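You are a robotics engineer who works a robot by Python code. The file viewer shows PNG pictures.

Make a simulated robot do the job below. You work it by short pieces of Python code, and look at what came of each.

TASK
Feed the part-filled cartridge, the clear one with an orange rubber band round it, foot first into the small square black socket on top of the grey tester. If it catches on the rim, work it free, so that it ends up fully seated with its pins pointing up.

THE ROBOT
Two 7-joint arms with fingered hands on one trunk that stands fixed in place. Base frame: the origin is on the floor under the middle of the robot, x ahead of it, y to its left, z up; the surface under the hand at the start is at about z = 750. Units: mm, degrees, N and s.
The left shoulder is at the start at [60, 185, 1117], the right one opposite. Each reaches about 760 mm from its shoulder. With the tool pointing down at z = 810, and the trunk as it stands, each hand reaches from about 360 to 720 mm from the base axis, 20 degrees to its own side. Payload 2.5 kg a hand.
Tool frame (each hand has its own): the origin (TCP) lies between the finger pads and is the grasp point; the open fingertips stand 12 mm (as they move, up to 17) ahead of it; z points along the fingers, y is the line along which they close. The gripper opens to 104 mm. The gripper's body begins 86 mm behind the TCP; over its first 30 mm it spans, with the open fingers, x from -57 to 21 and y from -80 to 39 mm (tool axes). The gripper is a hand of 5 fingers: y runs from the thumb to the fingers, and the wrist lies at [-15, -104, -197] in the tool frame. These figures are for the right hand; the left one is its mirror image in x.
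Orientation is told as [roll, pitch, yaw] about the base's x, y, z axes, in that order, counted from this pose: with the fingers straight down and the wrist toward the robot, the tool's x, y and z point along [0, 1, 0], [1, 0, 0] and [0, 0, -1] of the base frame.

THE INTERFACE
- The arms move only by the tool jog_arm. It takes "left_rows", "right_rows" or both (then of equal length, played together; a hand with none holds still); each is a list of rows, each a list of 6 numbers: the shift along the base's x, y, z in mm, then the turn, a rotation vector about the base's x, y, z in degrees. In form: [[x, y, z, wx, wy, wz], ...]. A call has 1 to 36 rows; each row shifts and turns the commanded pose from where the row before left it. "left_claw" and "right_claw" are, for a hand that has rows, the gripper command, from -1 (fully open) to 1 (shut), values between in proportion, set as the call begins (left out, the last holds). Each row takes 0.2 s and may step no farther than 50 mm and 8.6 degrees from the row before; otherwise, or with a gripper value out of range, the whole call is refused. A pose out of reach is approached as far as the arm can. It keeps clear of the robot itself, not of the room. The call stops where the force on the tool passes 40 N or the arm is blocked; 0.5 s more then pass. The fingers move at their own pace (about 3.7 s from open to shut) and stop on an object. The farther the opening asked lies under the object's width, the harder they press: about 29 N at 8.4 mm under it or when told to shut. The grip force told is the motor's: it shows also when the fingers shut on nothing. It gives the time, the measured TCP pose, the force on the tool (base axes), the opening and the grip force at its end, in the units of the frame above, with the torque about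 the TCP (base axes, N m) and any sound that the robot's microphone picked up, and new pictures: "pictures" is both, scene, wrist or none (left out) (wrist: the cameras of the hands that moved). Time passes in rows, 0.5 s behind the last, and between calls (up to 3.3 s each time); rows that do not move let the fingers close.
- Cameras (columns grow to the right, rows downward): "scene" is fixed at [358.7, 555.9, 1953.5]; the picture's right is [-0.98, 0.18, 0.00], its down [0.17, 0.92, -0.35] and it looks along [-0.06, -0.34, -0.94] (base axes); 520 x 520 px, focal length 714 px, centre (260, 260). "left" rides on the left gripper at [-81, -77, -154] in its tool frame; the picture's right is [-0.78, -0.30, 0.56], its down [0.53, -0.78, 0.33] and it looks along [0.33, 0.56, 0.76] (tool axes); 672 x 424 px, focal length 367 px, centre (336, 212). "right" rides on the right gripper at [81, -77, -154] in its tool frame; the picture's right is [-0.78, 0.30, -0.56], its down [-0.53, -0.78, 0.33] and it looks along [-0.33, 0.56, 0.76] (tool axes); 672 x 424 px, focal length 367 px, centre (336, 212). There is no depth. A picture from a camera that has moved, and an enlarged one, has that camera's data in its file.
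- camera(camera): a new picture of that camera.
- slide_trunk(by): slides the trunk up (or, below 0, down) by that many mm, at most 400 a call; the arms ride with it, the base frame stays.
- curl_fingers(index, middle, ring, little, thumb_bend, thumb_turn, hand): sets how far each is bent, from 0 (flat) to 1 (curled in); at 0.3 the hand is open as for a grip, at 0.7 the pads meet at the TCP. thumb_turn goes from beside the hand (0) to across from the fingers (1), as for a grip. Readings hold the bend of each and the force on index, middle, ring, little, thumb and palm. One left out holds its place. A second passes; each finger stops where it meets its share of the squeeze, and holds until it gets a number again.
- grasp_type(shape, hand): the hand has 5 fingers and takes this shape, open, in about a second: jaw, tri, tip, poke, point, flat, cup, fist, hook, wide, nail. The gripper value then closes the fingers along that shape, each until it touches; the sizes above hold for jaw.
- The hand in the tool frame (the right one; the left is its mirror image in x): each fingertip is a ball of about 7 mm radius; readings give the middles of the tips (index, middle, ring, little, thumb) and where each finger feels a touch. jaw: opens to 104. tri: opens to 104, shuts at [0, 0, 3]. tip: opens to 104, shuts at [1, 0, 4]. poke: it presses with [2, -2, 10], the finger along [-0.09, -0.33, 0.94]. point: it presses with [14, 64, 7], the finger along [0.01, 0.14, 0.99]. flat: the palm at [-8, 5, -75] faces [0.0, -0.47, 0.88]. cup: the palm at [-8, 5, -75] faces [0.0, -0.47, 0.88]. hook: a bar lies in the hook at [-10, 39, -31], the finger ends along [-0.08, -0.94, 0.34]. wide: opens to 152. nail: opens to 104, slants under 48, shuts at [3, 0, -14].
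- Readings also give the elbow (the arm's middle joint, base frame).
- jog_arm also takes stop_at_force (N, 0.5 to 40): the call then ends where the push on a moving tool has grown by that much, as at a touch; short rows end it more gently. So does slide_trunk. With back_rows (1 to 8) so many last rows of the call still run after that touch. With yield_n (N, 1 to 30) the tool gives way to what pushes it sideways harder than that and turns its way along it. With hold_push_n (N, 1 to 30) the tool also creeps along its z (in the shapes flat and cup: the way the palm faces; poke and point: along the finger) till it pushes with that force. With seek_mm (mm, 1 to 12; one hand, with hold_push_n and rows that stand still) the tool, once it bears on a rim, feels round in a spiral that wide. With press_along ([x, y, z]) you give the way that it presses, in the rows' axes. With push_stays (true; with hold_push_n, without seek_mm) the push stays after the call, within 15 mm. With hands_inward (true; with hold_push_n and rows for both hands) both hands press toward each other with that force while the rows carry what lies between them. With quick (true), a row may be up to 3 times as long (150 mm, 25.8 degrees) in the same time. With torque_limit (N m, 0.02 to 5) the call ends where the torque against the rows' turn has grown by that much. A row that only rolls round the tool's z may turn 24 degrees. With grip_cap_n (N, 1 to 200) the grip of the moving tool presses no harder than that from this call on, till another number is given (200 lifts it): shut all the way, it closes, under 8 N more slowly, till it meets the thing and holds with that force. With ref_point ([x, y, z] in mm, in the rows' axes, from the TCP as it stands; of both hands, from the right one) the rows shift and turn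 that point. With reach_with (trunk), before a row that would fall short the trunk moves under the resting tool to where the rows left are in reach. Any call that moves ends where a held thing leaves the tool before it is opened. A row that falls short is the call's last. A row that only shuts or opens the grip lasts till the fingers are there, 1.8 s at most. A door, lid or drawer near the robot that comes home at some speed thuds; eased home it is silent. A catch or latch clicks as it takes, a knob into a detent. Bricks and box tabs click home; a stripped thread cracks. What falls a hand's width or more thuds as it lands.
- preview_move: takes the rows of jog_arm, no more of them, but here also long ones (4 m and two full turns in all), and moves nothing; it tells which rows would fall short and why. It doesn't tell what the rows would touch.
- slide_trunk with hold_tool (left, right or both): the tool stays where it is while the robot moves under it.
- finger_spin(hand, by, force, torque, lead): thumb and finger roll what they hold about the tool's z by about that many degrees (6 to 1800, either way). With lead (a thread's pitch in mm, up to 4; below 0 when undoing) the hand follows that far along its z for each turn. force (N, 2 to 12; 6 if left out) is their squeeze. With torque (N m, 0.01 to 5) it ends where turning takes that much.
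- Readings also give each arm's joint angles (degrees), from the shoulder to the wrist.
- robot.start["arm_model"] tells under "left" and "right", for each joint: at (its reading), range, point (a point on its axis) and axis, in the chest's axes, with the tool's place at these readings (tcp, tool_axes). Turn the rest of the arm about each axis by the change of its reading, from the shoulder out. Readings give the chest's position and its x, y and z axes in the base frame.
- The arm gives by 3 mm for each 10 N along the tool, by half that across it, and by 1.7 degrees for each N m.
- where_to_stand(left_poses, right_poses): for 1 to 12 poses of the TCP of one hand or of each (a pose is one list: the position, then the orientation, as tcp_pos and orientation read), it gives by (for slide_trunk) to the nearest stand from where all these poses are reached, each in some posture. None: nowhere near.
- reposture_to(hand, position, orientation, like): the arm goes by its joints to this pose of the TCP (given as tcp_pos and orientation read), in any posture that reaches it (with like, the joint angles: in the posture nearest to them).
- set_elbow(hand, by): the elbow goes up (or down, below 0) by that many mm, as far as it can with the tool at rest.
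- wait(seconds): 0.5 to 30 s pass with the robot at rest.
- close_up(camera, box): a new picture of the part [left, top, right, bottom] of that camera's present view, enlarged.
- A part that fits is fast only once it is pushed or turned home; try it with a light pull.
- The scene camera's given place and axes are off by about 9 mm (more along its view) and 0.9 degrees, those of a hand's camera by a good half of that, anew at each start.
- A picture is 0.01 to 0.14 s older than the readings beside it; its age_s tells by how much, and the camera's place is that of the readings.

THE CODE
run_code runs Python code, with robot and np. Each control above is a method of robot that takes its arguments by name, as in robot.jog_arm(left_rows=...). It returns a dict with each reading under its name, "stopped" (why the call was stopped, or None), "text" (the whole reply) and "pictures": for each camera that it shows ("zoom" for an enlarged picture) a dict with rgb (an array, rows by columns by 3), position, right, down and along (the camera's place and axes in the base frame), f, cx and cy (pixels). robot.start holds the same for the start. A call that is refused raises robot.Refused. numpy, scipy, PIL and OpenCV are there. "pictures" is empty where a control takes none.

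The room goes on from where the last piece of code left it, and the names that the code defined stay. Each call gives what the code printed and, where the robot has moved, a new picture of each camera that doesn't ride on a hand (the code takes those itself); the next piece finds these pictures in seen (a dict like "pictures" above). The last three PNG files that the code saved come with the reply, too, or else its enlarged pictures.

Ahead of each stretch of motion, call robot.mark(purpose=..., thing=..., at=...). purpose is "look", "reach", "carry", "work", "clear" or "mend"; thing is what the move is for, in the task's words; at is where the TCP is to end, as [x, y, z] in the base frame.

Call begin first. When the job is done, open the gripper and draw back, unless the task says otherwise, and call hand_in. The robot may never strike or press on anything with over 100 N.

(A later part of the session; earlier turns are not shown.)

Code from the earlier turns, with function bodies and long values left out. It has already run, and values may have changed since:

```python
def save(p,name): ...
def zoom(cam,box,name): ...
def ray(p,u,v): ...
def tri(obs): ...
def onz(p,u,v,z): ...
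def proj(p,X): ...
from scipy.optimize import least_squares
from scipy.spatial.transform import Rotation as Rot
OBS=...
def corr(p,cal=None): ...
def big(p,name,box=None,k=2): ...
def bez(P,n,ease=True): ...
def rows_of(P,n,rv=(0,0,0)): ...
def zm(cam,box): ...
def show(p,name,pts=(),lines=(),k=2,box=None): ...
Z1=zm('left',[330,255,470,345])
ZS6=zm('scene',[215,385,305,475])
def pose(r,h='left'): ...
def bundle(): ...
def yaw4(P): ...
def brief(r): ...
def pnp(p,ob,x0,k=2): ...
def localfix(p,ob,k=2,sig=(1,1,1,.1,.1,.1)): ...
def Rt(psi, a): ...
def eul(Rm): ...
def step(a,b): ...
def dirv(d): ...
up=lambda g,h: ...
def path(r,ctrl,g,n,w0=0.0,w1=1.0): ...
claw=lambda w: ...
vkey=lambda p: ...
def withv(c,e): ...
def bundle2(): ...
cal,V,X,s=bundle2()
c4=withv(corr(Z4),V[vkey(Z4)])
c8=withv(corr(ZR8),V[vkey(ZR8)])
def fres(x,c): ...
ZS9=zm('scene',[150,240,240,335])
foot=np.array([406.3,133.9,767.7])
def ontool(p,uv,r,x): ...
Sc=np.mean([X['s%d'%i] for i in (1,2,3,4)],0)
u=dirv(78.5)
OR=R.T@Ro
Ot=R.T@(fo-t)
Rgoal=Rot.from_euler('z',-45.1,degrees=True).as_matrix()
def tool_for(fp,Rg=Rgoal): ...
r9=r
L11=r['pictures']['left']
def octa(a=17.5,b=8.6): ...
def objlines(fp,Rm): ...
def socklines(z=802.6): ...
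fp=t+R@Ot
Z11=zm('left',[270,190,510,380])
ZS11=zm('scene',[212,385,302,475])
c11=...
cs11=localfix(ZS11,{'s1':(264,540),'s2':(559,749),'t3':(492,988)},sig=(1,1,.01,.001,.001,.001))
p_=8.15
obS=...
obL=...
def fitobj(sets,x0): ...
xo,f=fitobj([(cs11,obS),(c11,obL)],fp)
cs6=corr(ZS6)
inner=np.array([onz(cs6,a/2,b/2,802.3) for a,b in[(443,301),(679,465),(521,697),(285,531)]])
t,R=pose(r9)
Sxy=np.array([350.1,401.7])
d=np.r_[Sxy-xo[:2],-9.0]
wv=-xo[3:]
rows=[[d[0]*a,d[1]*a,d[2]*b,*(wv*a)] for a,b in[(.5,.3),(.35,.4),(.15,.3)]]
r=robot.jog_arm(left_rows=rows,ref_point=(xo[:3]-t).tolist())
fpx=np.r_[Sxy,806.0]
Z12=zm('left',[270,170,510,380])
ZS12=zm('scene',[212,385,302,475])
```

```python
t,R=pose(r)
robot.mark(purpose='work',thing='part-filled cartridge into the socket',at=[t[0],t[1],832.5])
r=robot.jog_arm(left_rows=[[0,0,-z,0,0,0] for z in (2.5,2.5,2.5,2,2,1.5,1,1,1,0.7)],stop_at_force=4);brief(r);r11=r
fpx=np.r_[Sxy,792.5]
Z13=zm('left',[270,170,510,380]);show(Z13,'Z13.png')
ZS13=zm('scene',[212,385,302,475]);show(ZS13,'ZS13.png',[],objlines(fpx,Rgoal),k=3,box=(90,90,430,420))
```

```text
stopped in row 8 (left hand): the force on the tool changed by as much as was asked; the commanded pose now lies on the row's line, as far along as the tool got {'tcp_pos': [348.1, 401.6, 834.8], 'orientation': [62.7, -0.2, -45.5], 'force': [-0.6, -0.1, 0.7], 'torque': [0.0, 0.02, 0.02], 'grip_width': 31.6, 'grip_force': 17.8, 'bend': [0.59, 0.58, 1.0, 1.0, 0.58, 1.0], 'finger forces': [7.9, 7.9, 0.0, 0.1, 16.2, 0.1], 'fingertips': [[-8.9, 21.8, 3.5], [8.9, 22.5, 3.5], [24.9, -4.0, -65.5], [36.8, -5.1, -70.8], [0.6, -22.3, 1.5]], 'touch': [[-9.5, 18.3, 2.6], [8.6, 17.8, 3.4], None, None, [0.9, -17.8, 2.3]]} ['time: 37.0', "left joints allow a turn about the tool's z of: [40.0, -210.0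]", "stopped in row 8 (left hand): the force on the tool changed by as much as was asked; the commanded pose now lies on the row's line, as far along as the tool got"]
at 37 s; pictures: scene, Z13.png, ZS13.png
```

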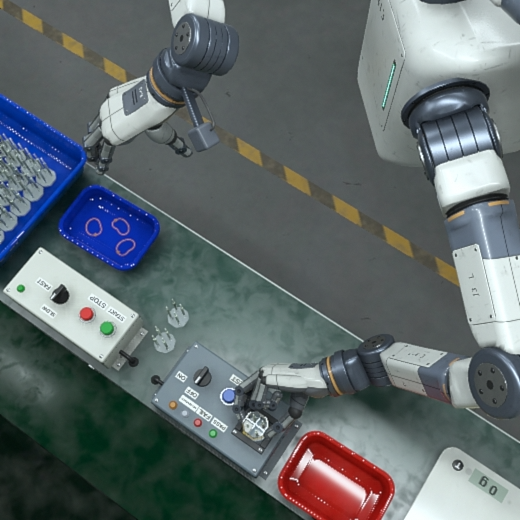

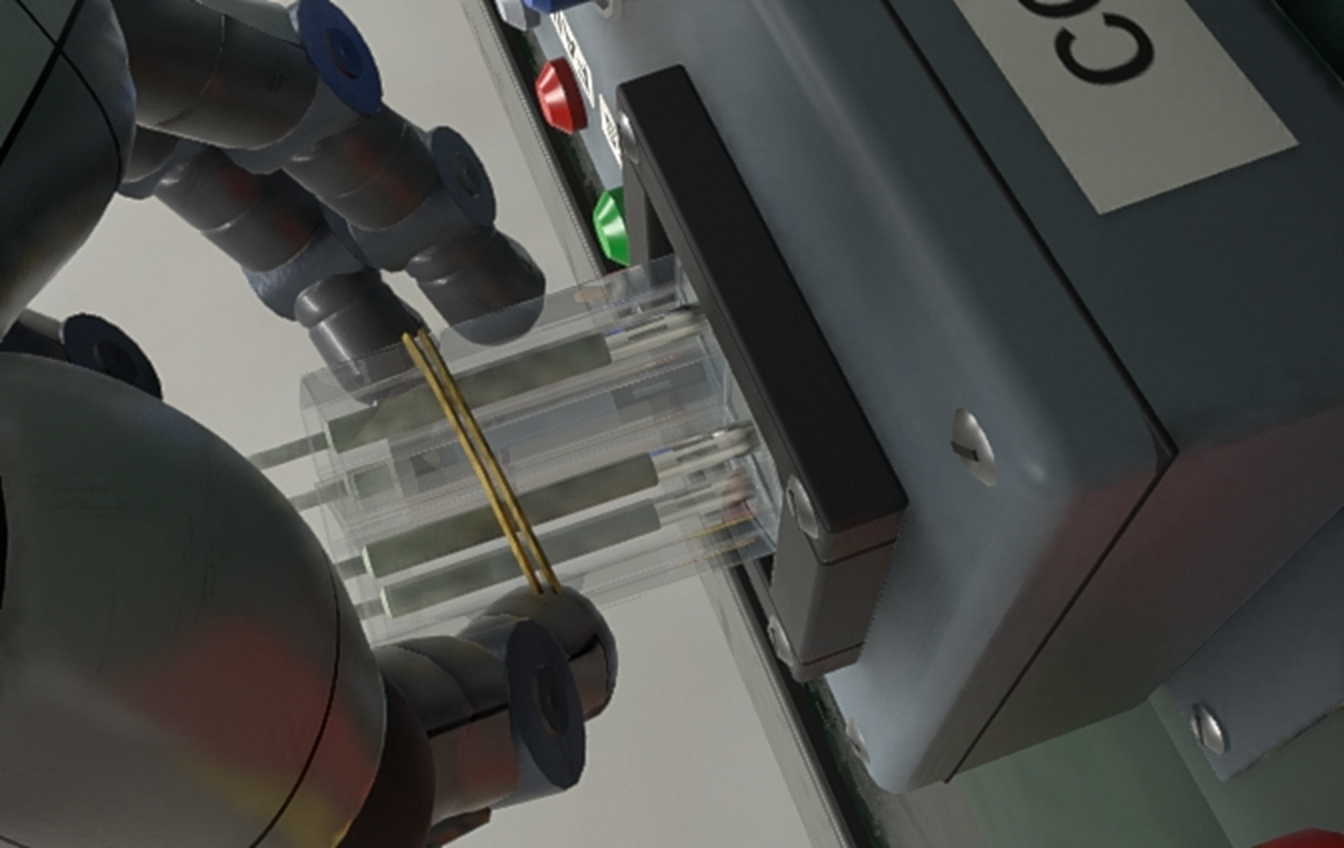

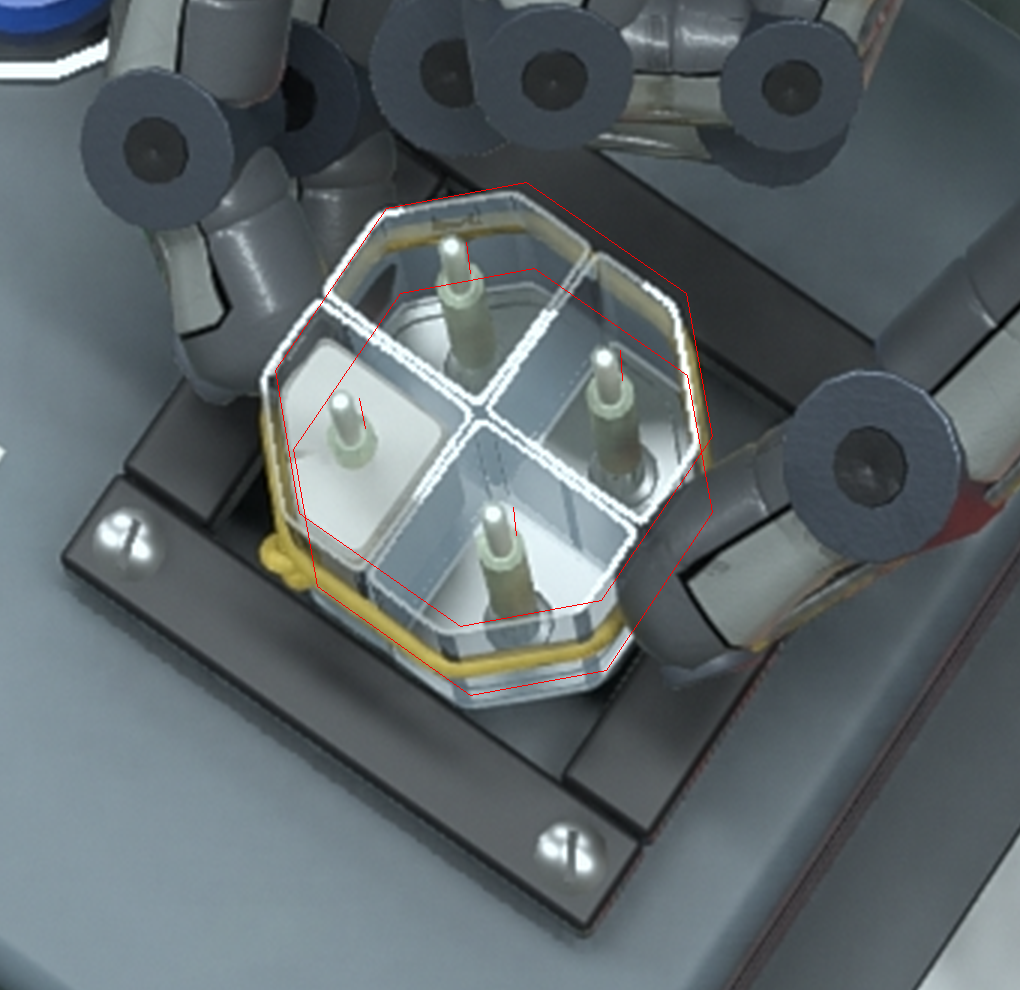

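```python
def sockcam(p,ob,k=2):
    c=corr(p)
    def res(e):
        q=withv(c,e[:6]);w,h=e[6],e[7]
        return np.r_[np.concatenate([proj(q,np.r_[Sxy,792.3]+Rgoal@[a*w,b*w,top*h])-np.array(uv)/k for (a,b,top),uv in ob]),e[:6]/[3,3,3,.3,.3,.3],(w-29.3)/.2]
    s=least_squares(res,np.r_[np.zeros(6),29.3,10]);print('cam',s.x,np.abs(s.fun).max());return withv(c,s.x[:6])
c13=sockcam(Z13,[((-1,-1,1),(826,536)),((-1,-1,0),(908,504)),((1,-1,1),(617,85)),((1,-1,0),(683,64)),((-1,1,1),(802,683)),((-1,1,0),(858,661))])
k3=lambda a,b:((a/3+90)*2,(b/3+90)*2)
obS=[((p_,-p_,73.5),k3(451,246)),((-p_,-p_,73.5),k3(603,356)),((p_,p_,73.5),k3(342,401)),((-p_,p_,73.5),k3(493,513)),((0,0,55.5),k3(477,411)),((-p_,-p_,4.5),k3(622,474)),((-8.6,17.5,4),k3(468,706))]
obL=[((p_,-p_,53),(328,438)),((-p_,-p_,53),(366,561)),((-p_,p_,53),(385,603)),((p_,-p_,18.5),(608,347)),((-p_,-p_,18.5),(655,468)),((-p_,p_,18.5),(657,515))]
print(fitobj([(cs11,obS),(c13,obL)],fpx))
# reference: sleeve ends measured from the foot when the cartridge lay on the bench
for a,b in [((551,511),(352,494)),((661,618),(274,569)),((825,275),(517,615)),((945,380),(442,691))]:
    print((tri([(c4,a[0]/2,a[1]/2),(c8,b[0]/2,b[1]/2)])[0]-foot)@u)
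```

```text
cam [-1.51 -3.99 -2.64  0.13 -0.3   0.03 29.23  8.39] 1.4878649112878861
(array([350.34, 402.98, 793.55,   0.96,   1.07,  -0.94]), array([ 0.19,  0.22,  0.24,  0.09, -0.08,  0.16,  0.39, -0.29,  1.26,
       -0.2 ,  1.25, -0.23, -0.31,  1.2 ,  3.93, -1.09,  0.78, -0.3 ,
        3.6 , -1.69, -2.7 ,  1.21, -3.67,  0.44, -2.61, -0.23]))
55.18421863402848
54.402751254858174
19.62885853382094
19.43592275355116
at 37 s; pictures: none, as the robot has not moved
```

```python
t,R=pose(r)
robot.mark(purpose='work',thing='part-filled cartridge into the socket',at=[t[0],t[1]-0.6,t[2]-2])
r=robot.jog_arm(left_rows=[[-0.1,-0.3,-0.8,0,0,0],[-0.1,-0.3,-0.7,0,0,0],[0,0,-0.5,0,0,0],[0]*6,[0]*6,[0]*6],stop_at_force=10);brief(r);r12=r
Z14=zm('left',[270,170,510,380]);show(Z14,'Z14.png')
ZS14=zm('scene',[212,385,302,475]);show(ZS14,'ZS14.png',[],objlines(fpx,Rgoal),k=3,box=(90,90,430,420))
```

```text
None {'tcp_pos': [347.1, 401.3, 833.9], 'orientation': [63.0, -0.4, -45.6], 'force': [0.7, 0.2, 5.2], 'mean force': [0.1, 1.02, 4.65], 'torque': [-0.04, -0.04, 0.0], 'grip_width': 30.7, 'grip_force': 17.1, 'bend': [0.59, 0.58, 1.0, 1.0, 0.58, 1.0], 'finger forces': [7.4, 8.3, 0.0, 0.1, 16.1, 0.1], 'fingertips': [[-8.9, 21.8, 3.5], [9.9, 23.4, 3.9], [24.9, -4.0, -65.5], [36.8, -5.1, -70.8], [0.6, -22.3, 1.5]], 'touch': [[-9.4, 17.5, 2.9], [9.3, 17.8, 3.6], None, None, [0.8, -18.4, 2.4]]} ['time: 38.4', "left joints allow a turn about the tool's z of: [40.0, -210.0]"]
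at 38 s; pictures: scene, Z14.png, ZS14.png
```

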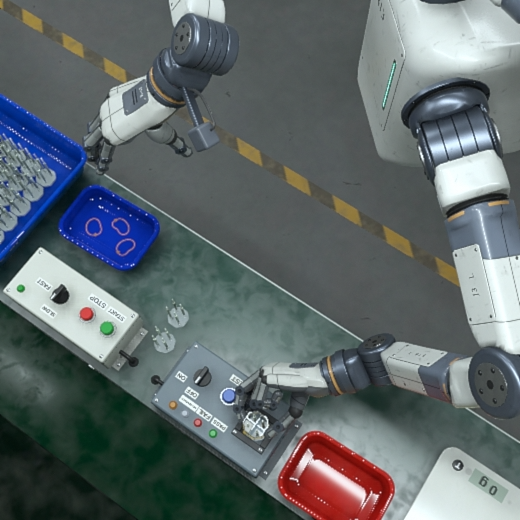

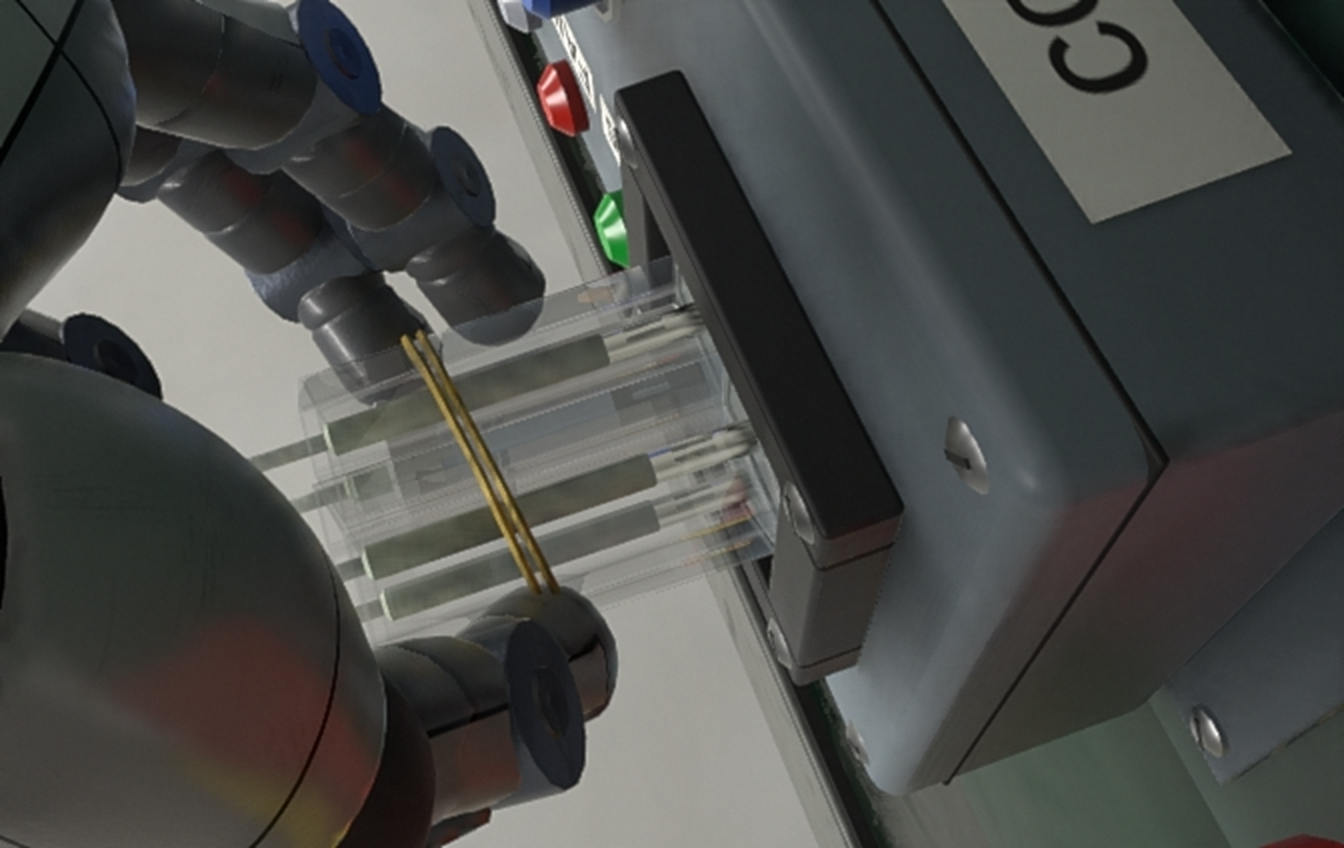

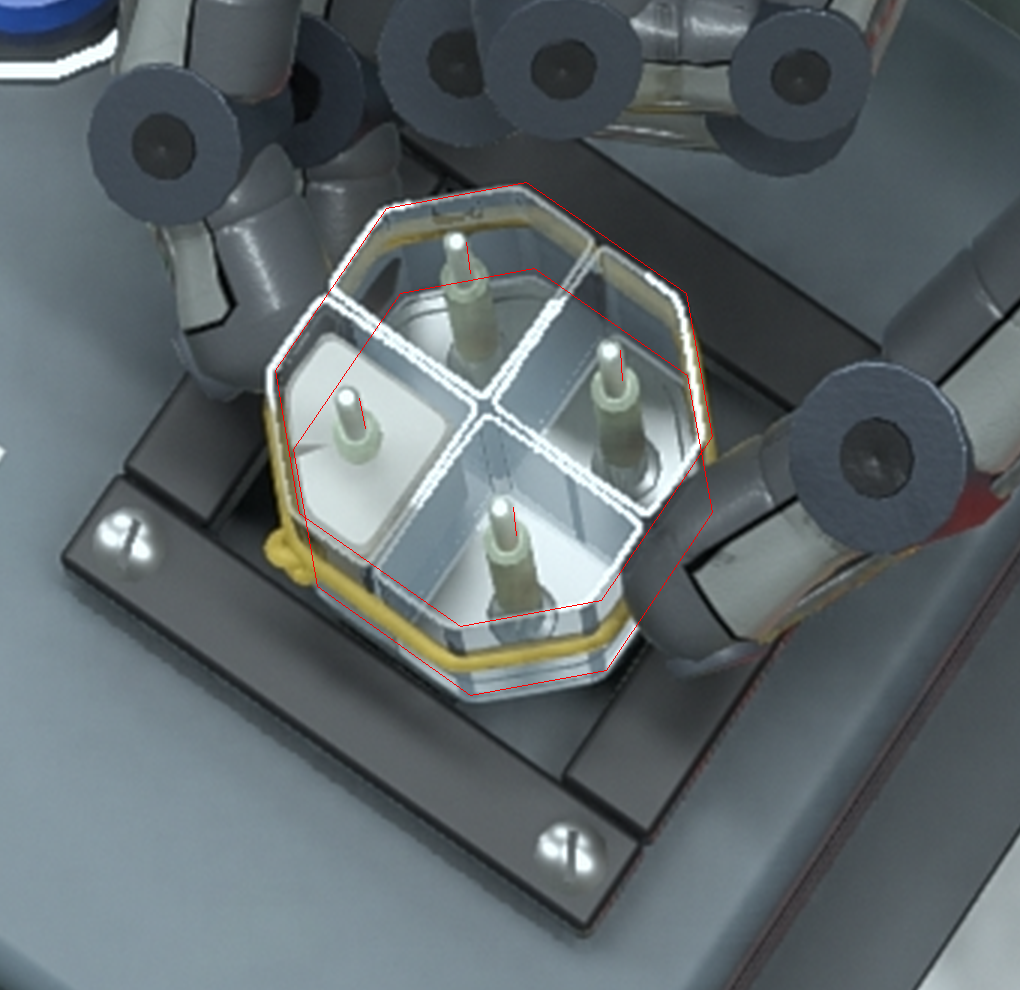

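```python
t,R=pose(r)
g=(t-70*R[:,2]+[0,15,55],R)
rows=path(r,[t-55*R[:,2]],g,9)
pv=robot.preview_move(left_rows=rows)['text'];print(pv)
if pv.startswith('every row'):
    robot.mark(purpose='clear',thing='part-filled cartridge',at=g[0].tolist())
    r=robot.jog_arm(left_rows=[[0]*6],left_claw=claw(56));brief(r)
    Z15=zm('left',[270,170,510,380]);show(Z15,'Z15.png')
    if r['left_grip_width']>48 and max(r['left_finger forces'])<1:
        r=robot.jog_arm(left_rows=rows,left_claw=-1);brief(r)
        Z16=zm('left',[330,150,600,340]);show(Z16,'Z16.png')
        ZS16=zm('scene',[212,385,302,475]);show(ZS16,'ZS16.png',[],objlines(fpx,Rgoal),k=3,box=(90,90,430,420))
```

```text
every row is in reach
left fingertips at the last pose, as now bent (base frame): [[316.0, 355.0, 909.0], [323.0, 361.0, 925.0], [266.0, 343.0, 971.0], [265.0, 345.0, 984.0], [288.0, 389.0, 919.0]]
None {'tcp_pos': [347.0, 401.3, 834.4], 'orientation': [63.0, -0.4, -45.6], 'force': [-0.7, 0.0, 0.8], 'mean force': [-0.08, 0.11, 0.33], 'torque': [0.01, 0.0, -0.03], 'grip_width': 55.1, 'grip_force': 0.1, 'bend': [0.49, 0.48, 0.95, 0.96, 0.49, 1.0], 'finger forces': [0.1, 0.0, 0.0, 0.1, 0.1, 0.0], 'fingertips': [[-9.4, 35.0, 4.5], [9.7, 34.6, 4.3], [24.9, -7.2, -56.4], [36.2, -8.8, -62.8], [0.5, -35.7, 3.3]]} ['time: 40.7', "left joints allow a turn about the tool's z of: [40.0, -210.0]"]
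None {'tcp_pos': [301.1, 372.3, 918.8], 'orientation': [62.6, 0.1, -45.6], 'force': [0.0, 0.0, 0.1], 'torque': [-0.01, -0.01, -0.01], 'grip_width': 102.9, 'grip_force': 0.0, 'bend': [0.31, 0.3, 0.95, 0.96, 0.33, 0.97], 'finger forces': [0.0, 0.0, 0.0, 0.0, 0.0, 0.0], 'fingertips': [[-9.7, 57.0, 2.8], [8.8, 59.1, 4.3], [24.9, -7.2, -56.4], [36.7, -8.1, -61.3], [1.3, -58.4, 2.0]]} ['time: 42.9', "left joints allow a turn about the tool's z of: [130.0, -230.0]"]
at 43 s; pictures: scene, Z15.png, Z16.png, ZS16.png
```

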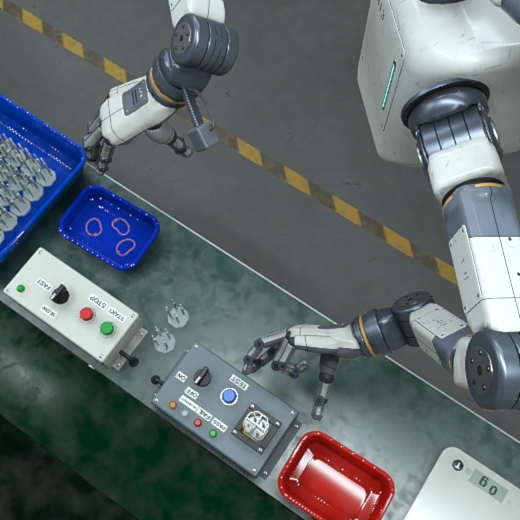

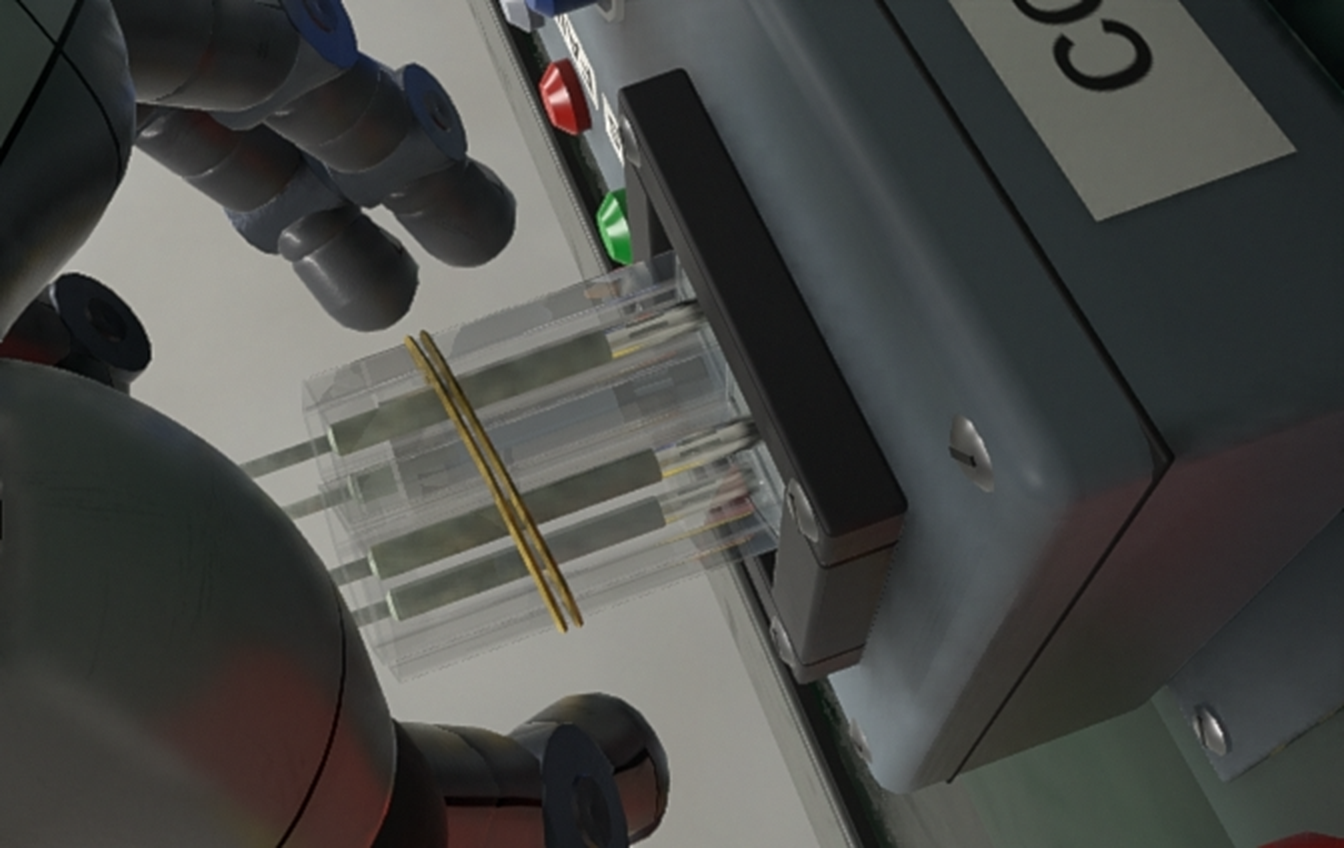

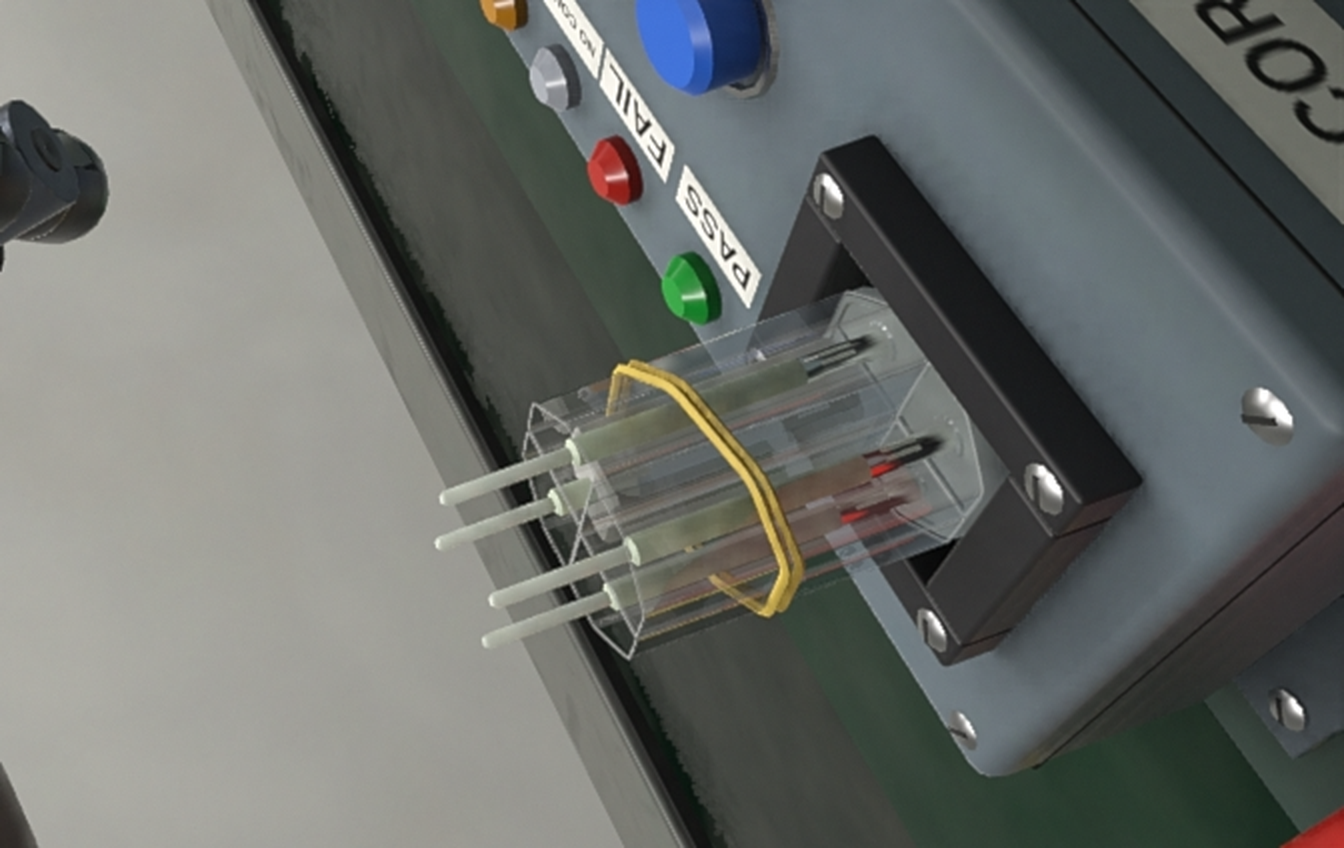

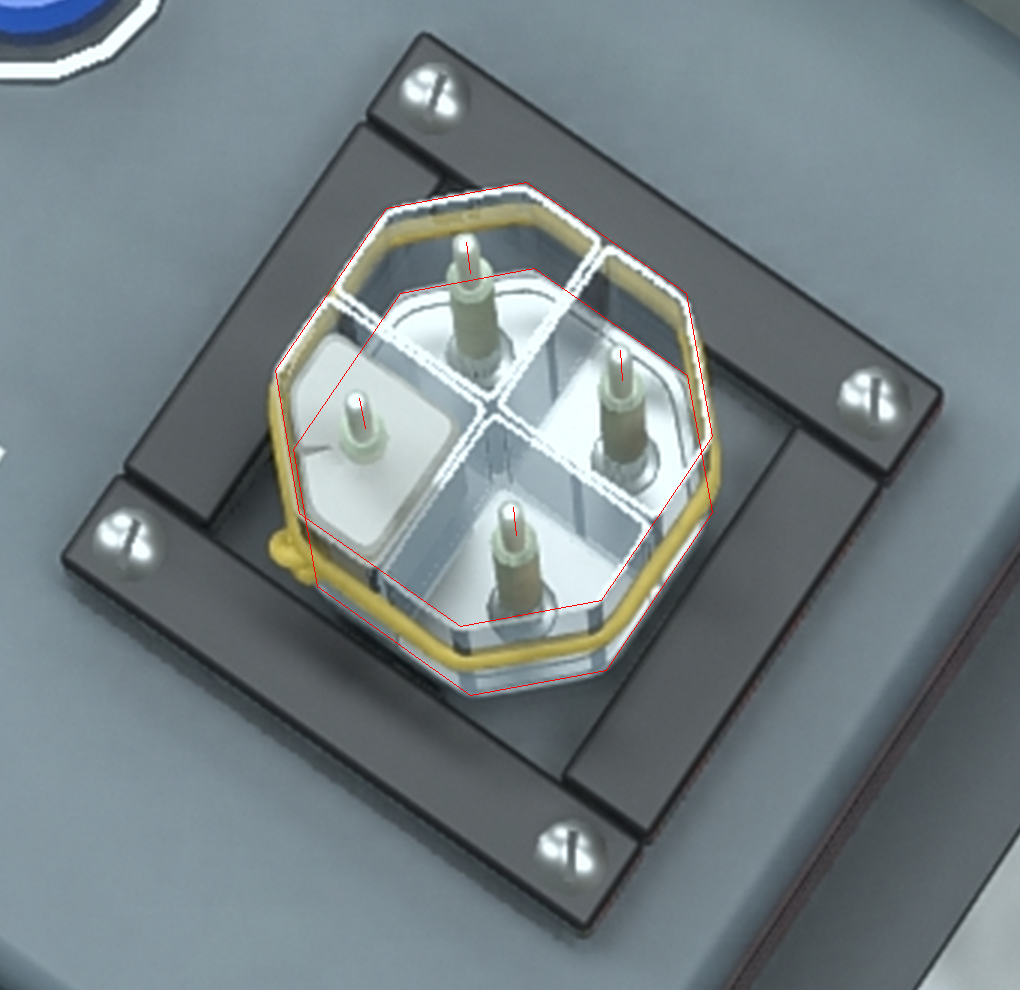

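```python
c16=localfix(Z16,{'s4':(825,197),'s3':(1039,490),'s2':(929,632),'t3':(961,731)},sig=(3,3,3,.3,.3,.3))
for a,b in [((445,498),(466,244)),((440,543),(357,401)),((494,600),(620,354)),((487,641),(511,511))]:
    q=k3(*b);print(tri([(c16,a[0]/2,a[1]/2),(cs11,q[0]/2,q[1]/2)]))
print('tester top',X['t3'][2]-0.7,'pin height on the bench',X['pC1'][2]-750)
E=zm('scene',[0,170,400,520]);show(E,'E.png',[X[k] for k in OBS if k[:2] in('pA','pB')])
E2=zm('scene',[135,290,275,430]);show(E2,'E2.png',[X[k] for k in OBS if k[:2] in('pA','pB')])
```

```text
fix [ 2.28 -2.59  0.65 -0.34  0.21  0.16] 2.257100277920756
(array([350.23, 390.51, 868.02]), [0.11892244818293021, 0.11892244818291824])
(array([361.94, 401.93, 867.92]), [0.049816643590024204, 0.04981664358998105])
(array([338.8 , 402.18, 868.09]), [0.048001900315697385, 0.04800190031590475])
(array([350.49, 413.58, 867.88]), [0.06313765114083385, 0.06313765114089072])
tester top 792.3117905635941 pin height on the bench 72.24439040236882
at 43 s; pictures: E.png, E2.png
```

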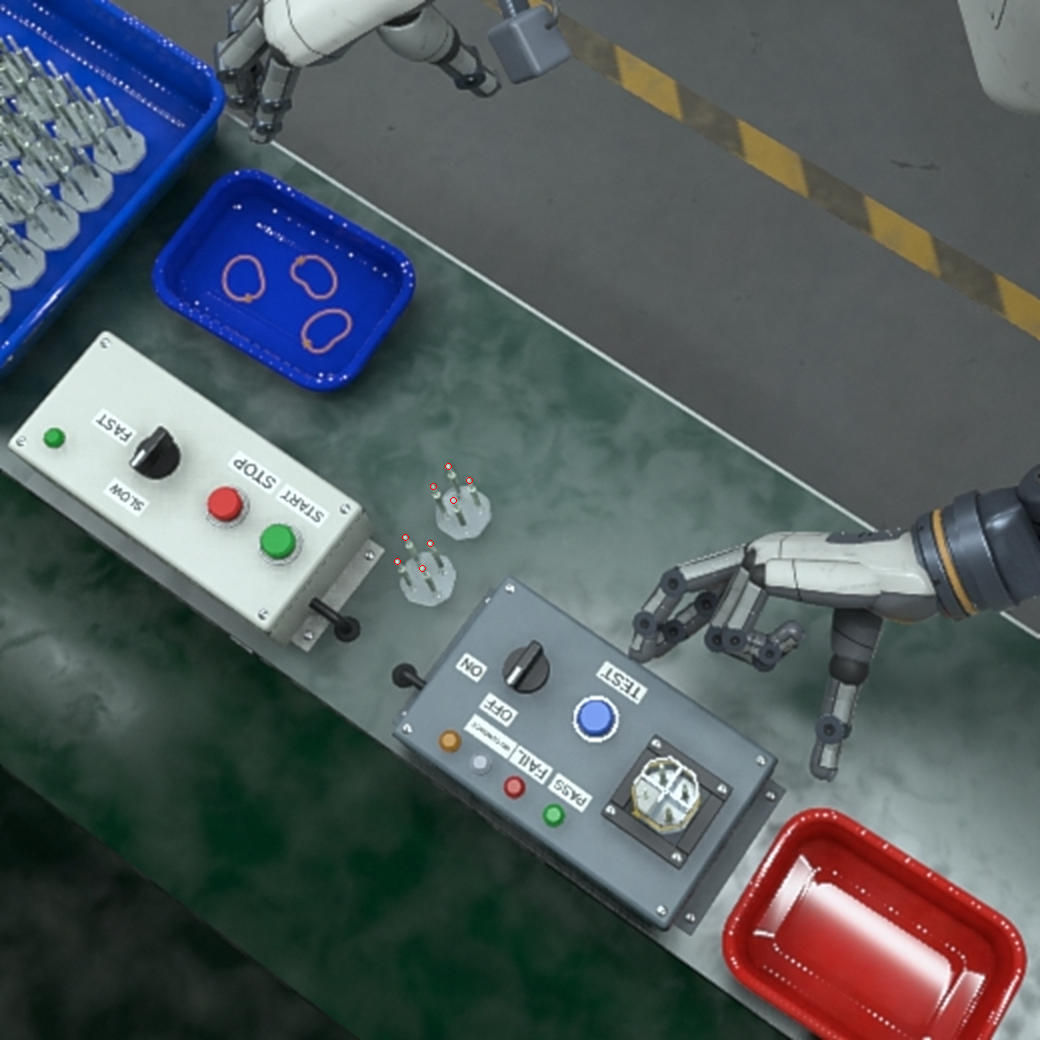

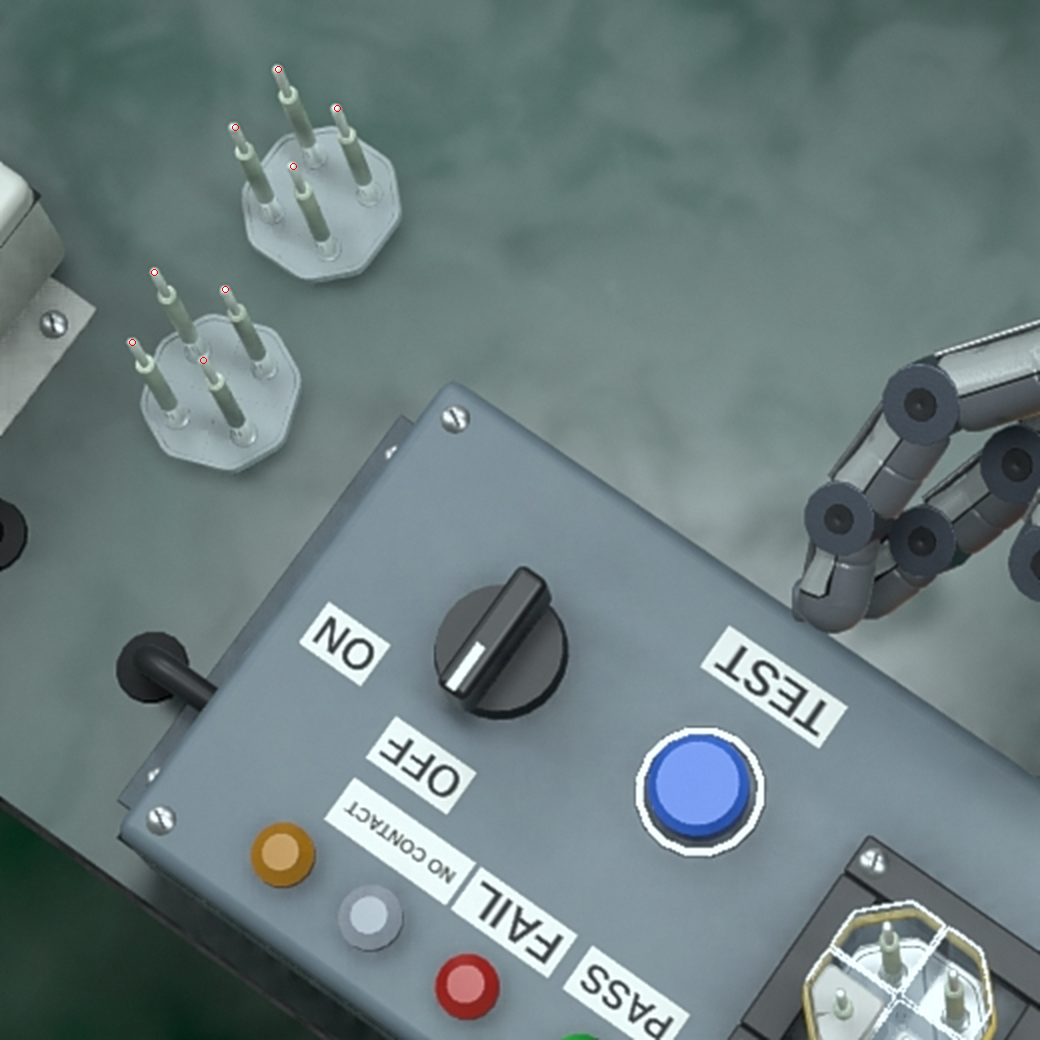

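```python
Za=zm('left',[478,170,590,305]);show(Za,'Za.png',k=3,box=(130,0,540,424))
Zb=zm('left',[400,235,480,305]);show(Zb,'Zb.png',k=2)
for nm,uv,z in [('tip',(256,423),775.9),('tip',(171,492),775.9),('foot +v',(630,638),767.7),('foot -v',(481,794),767.7),('foot mid',(565,717),767.7)]:
    print(nm,[(onz(c8,uv[0]/2,uv[1]/2,z+dz)-foot)@u for dz in(-8,0,8)])
c9=corr(ZS9)
for nm,uv,z in [('tip',(471,922),775.9),('tip',(576,922),775.9),('foot top edge',(545,459),784)]:
    print(nm,(onz(c9,uv[0]/2,uv[1]/2,z)-foot)@u)
cc1=withv(corr(Z1),V[vkey(Z1)]);print([X['pC%d'%i][2] for i in (1,2,3,4)],X['f1'])
```

```text
tip [np.float64(77.12128669732859), np.float64(75.55369540888013), np.float64(73.98610412043168)]
tip [np.float64(77.08655798437718), np.float64(75.51967588248313), np.float64(73.95279378058909)]
foot +v [np.float64(1.8357193478968914), np.float64(1.8061354482095233), np.float64(1.7765515485221832)]
foot -v [np.float64(1.7683263766137907), np.float64(1.740090476953904), np.float64(1.7118545772940568)]
foot mid [np.float64(0.3662004943296989), np.float64(0.36601003756805045), np.float64(0.3658195808063854)]
tip 75.3596946165477
tip 75.10809919312064
foot top edge 1.4094011567710334
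[np.float64(822.2443904023688), np.float64(822.2529506098892), np.float64(822.2783839203065), np.float64(822.2638193053491)] [516.67 200.4  752.45]
at 43 s; pictures: Za.png, Zb.png
```

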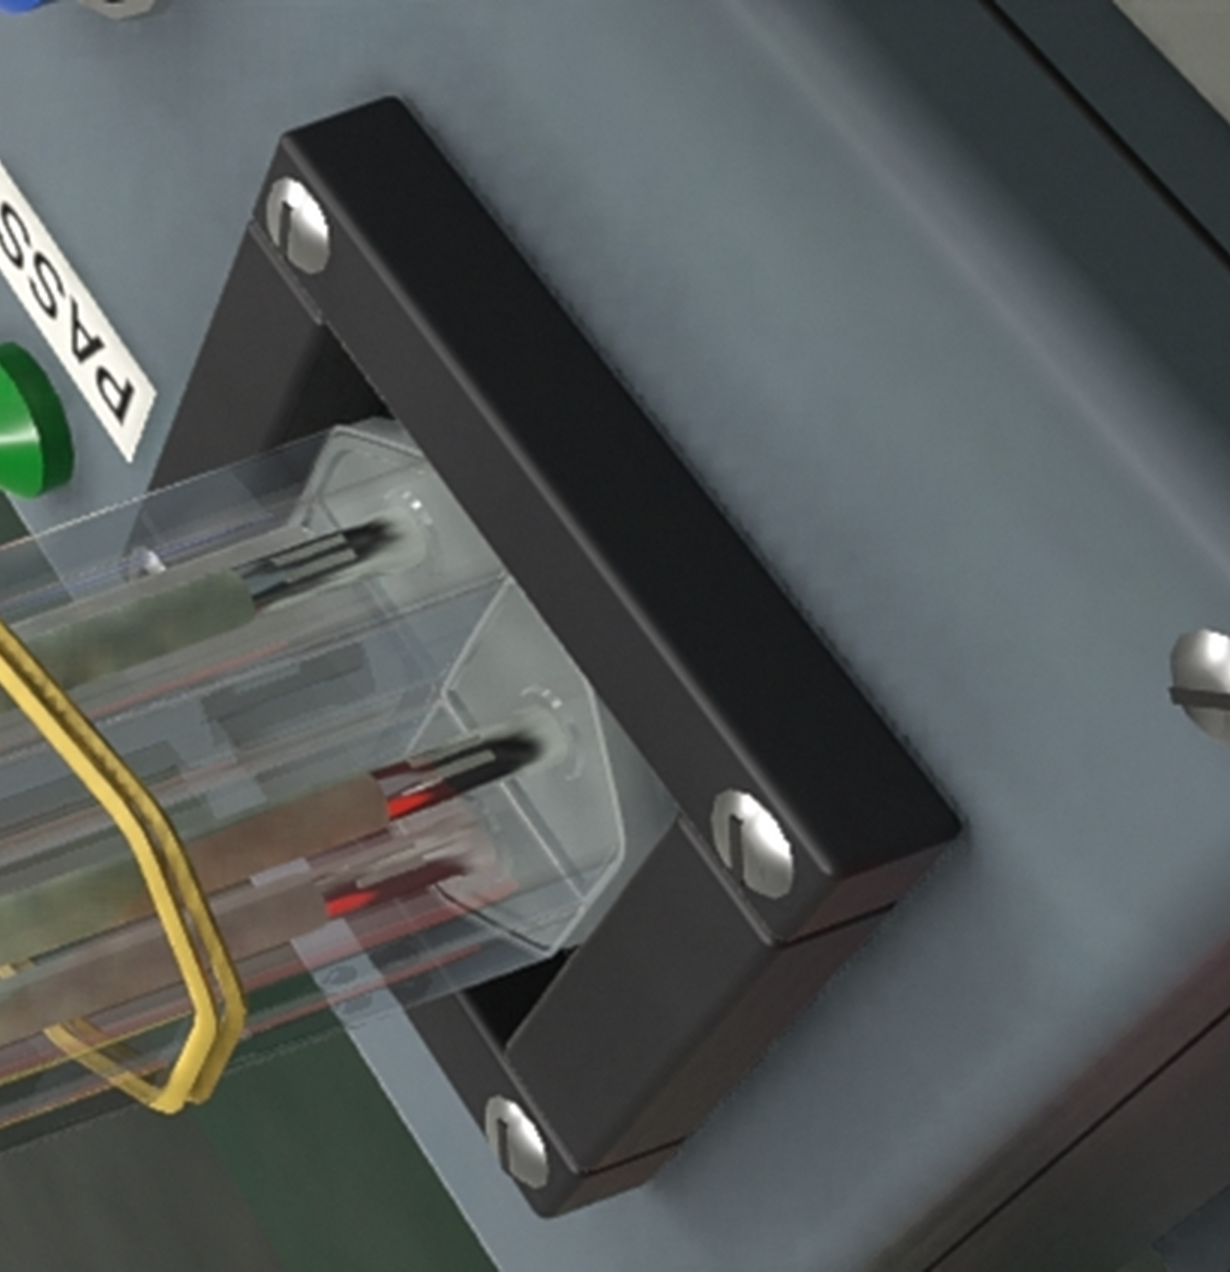

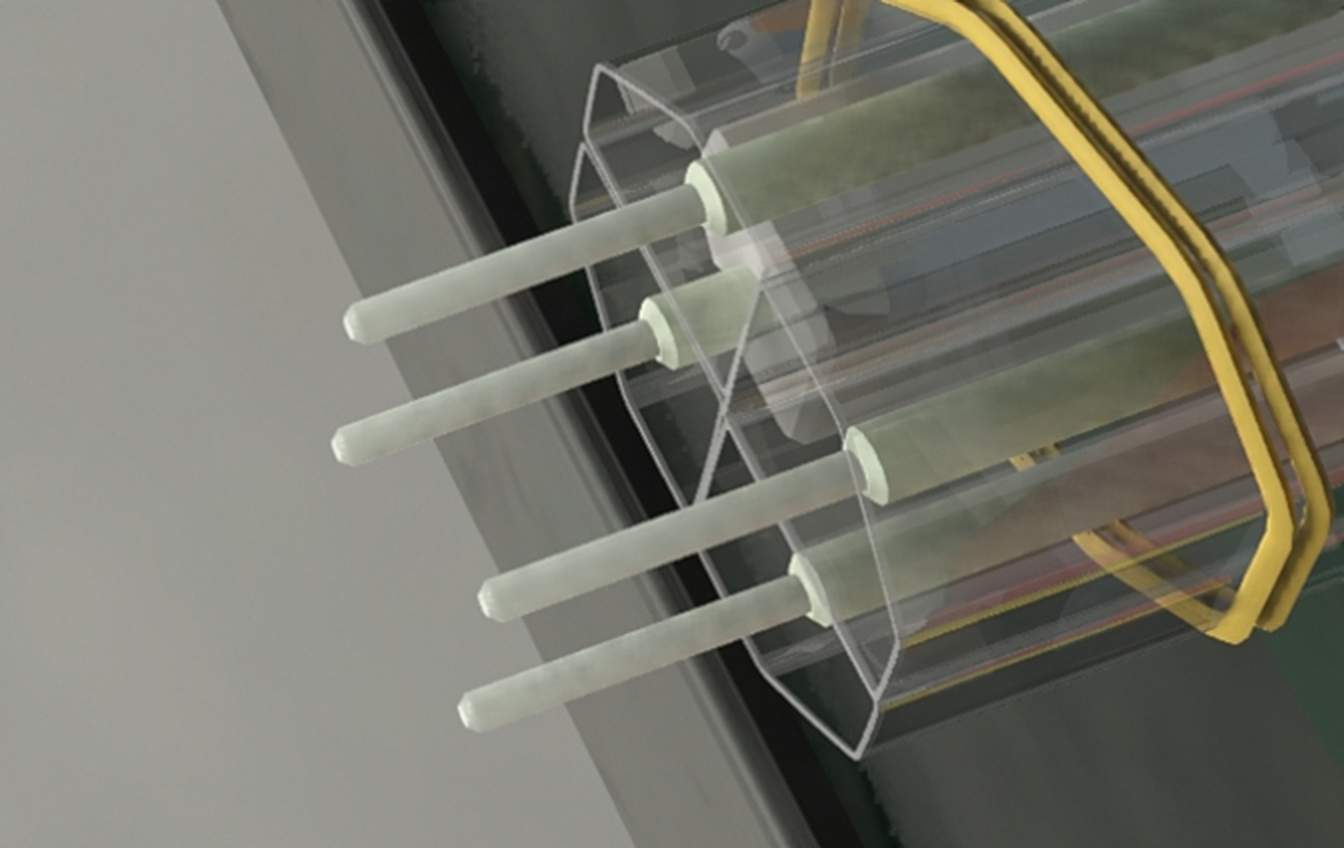

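```python
ka=lambda a,b:(a+390,b)
ca=sockcam(Za,[((-1,-1,1),ka(832,876)),((-1,-1,0),ka(964,827)),((1,-1,1),ka(281,133)),((1,-1,0),ka(401,94)),((-1,1,1),ka(541,1221)),((-1,1,0),ka(643,1183))],k=3)
cb=dict(ca);cb.update(f=Zb['f'],cx=Zb['cx'],cy=Zb['cy'])
for a,b in [((346,325),(466,244)),((334,448),(357,401)),((480,603),(620,354)),((461,714),(511,511))]:
    q=k3(*b);x,e=tri([(cb,a[0]/2,a[1]/2),(cs11,q[0]/2,q[1]/2)]);print(x,x[2]-792.3,e)
```

```text
cam [-0.5  -3.22 -1.43 -0.17 -0.04  0.01 29.26  8.42] 1.0738152836112302
[350.24 390.37 867.34] 75.03631616848054 [0.07969429720971813, 0.07969429720973158]
[361.94 401.85 867.34] 75.0380389191896 [0.04608672056957364, 0.04608672056969041]
[338.75 402.15 867.35] 75.05313628842089 [0.13129212095689272, 0.13129212095717663]
[350.45 413.56 867.29] 74.99456703186604 [0.1337187698589731, 0.13371876985900766]
at 43 s; pictures: none, as the robot has not moved
```

Request:
hand_in()

```text
Handed in.
```

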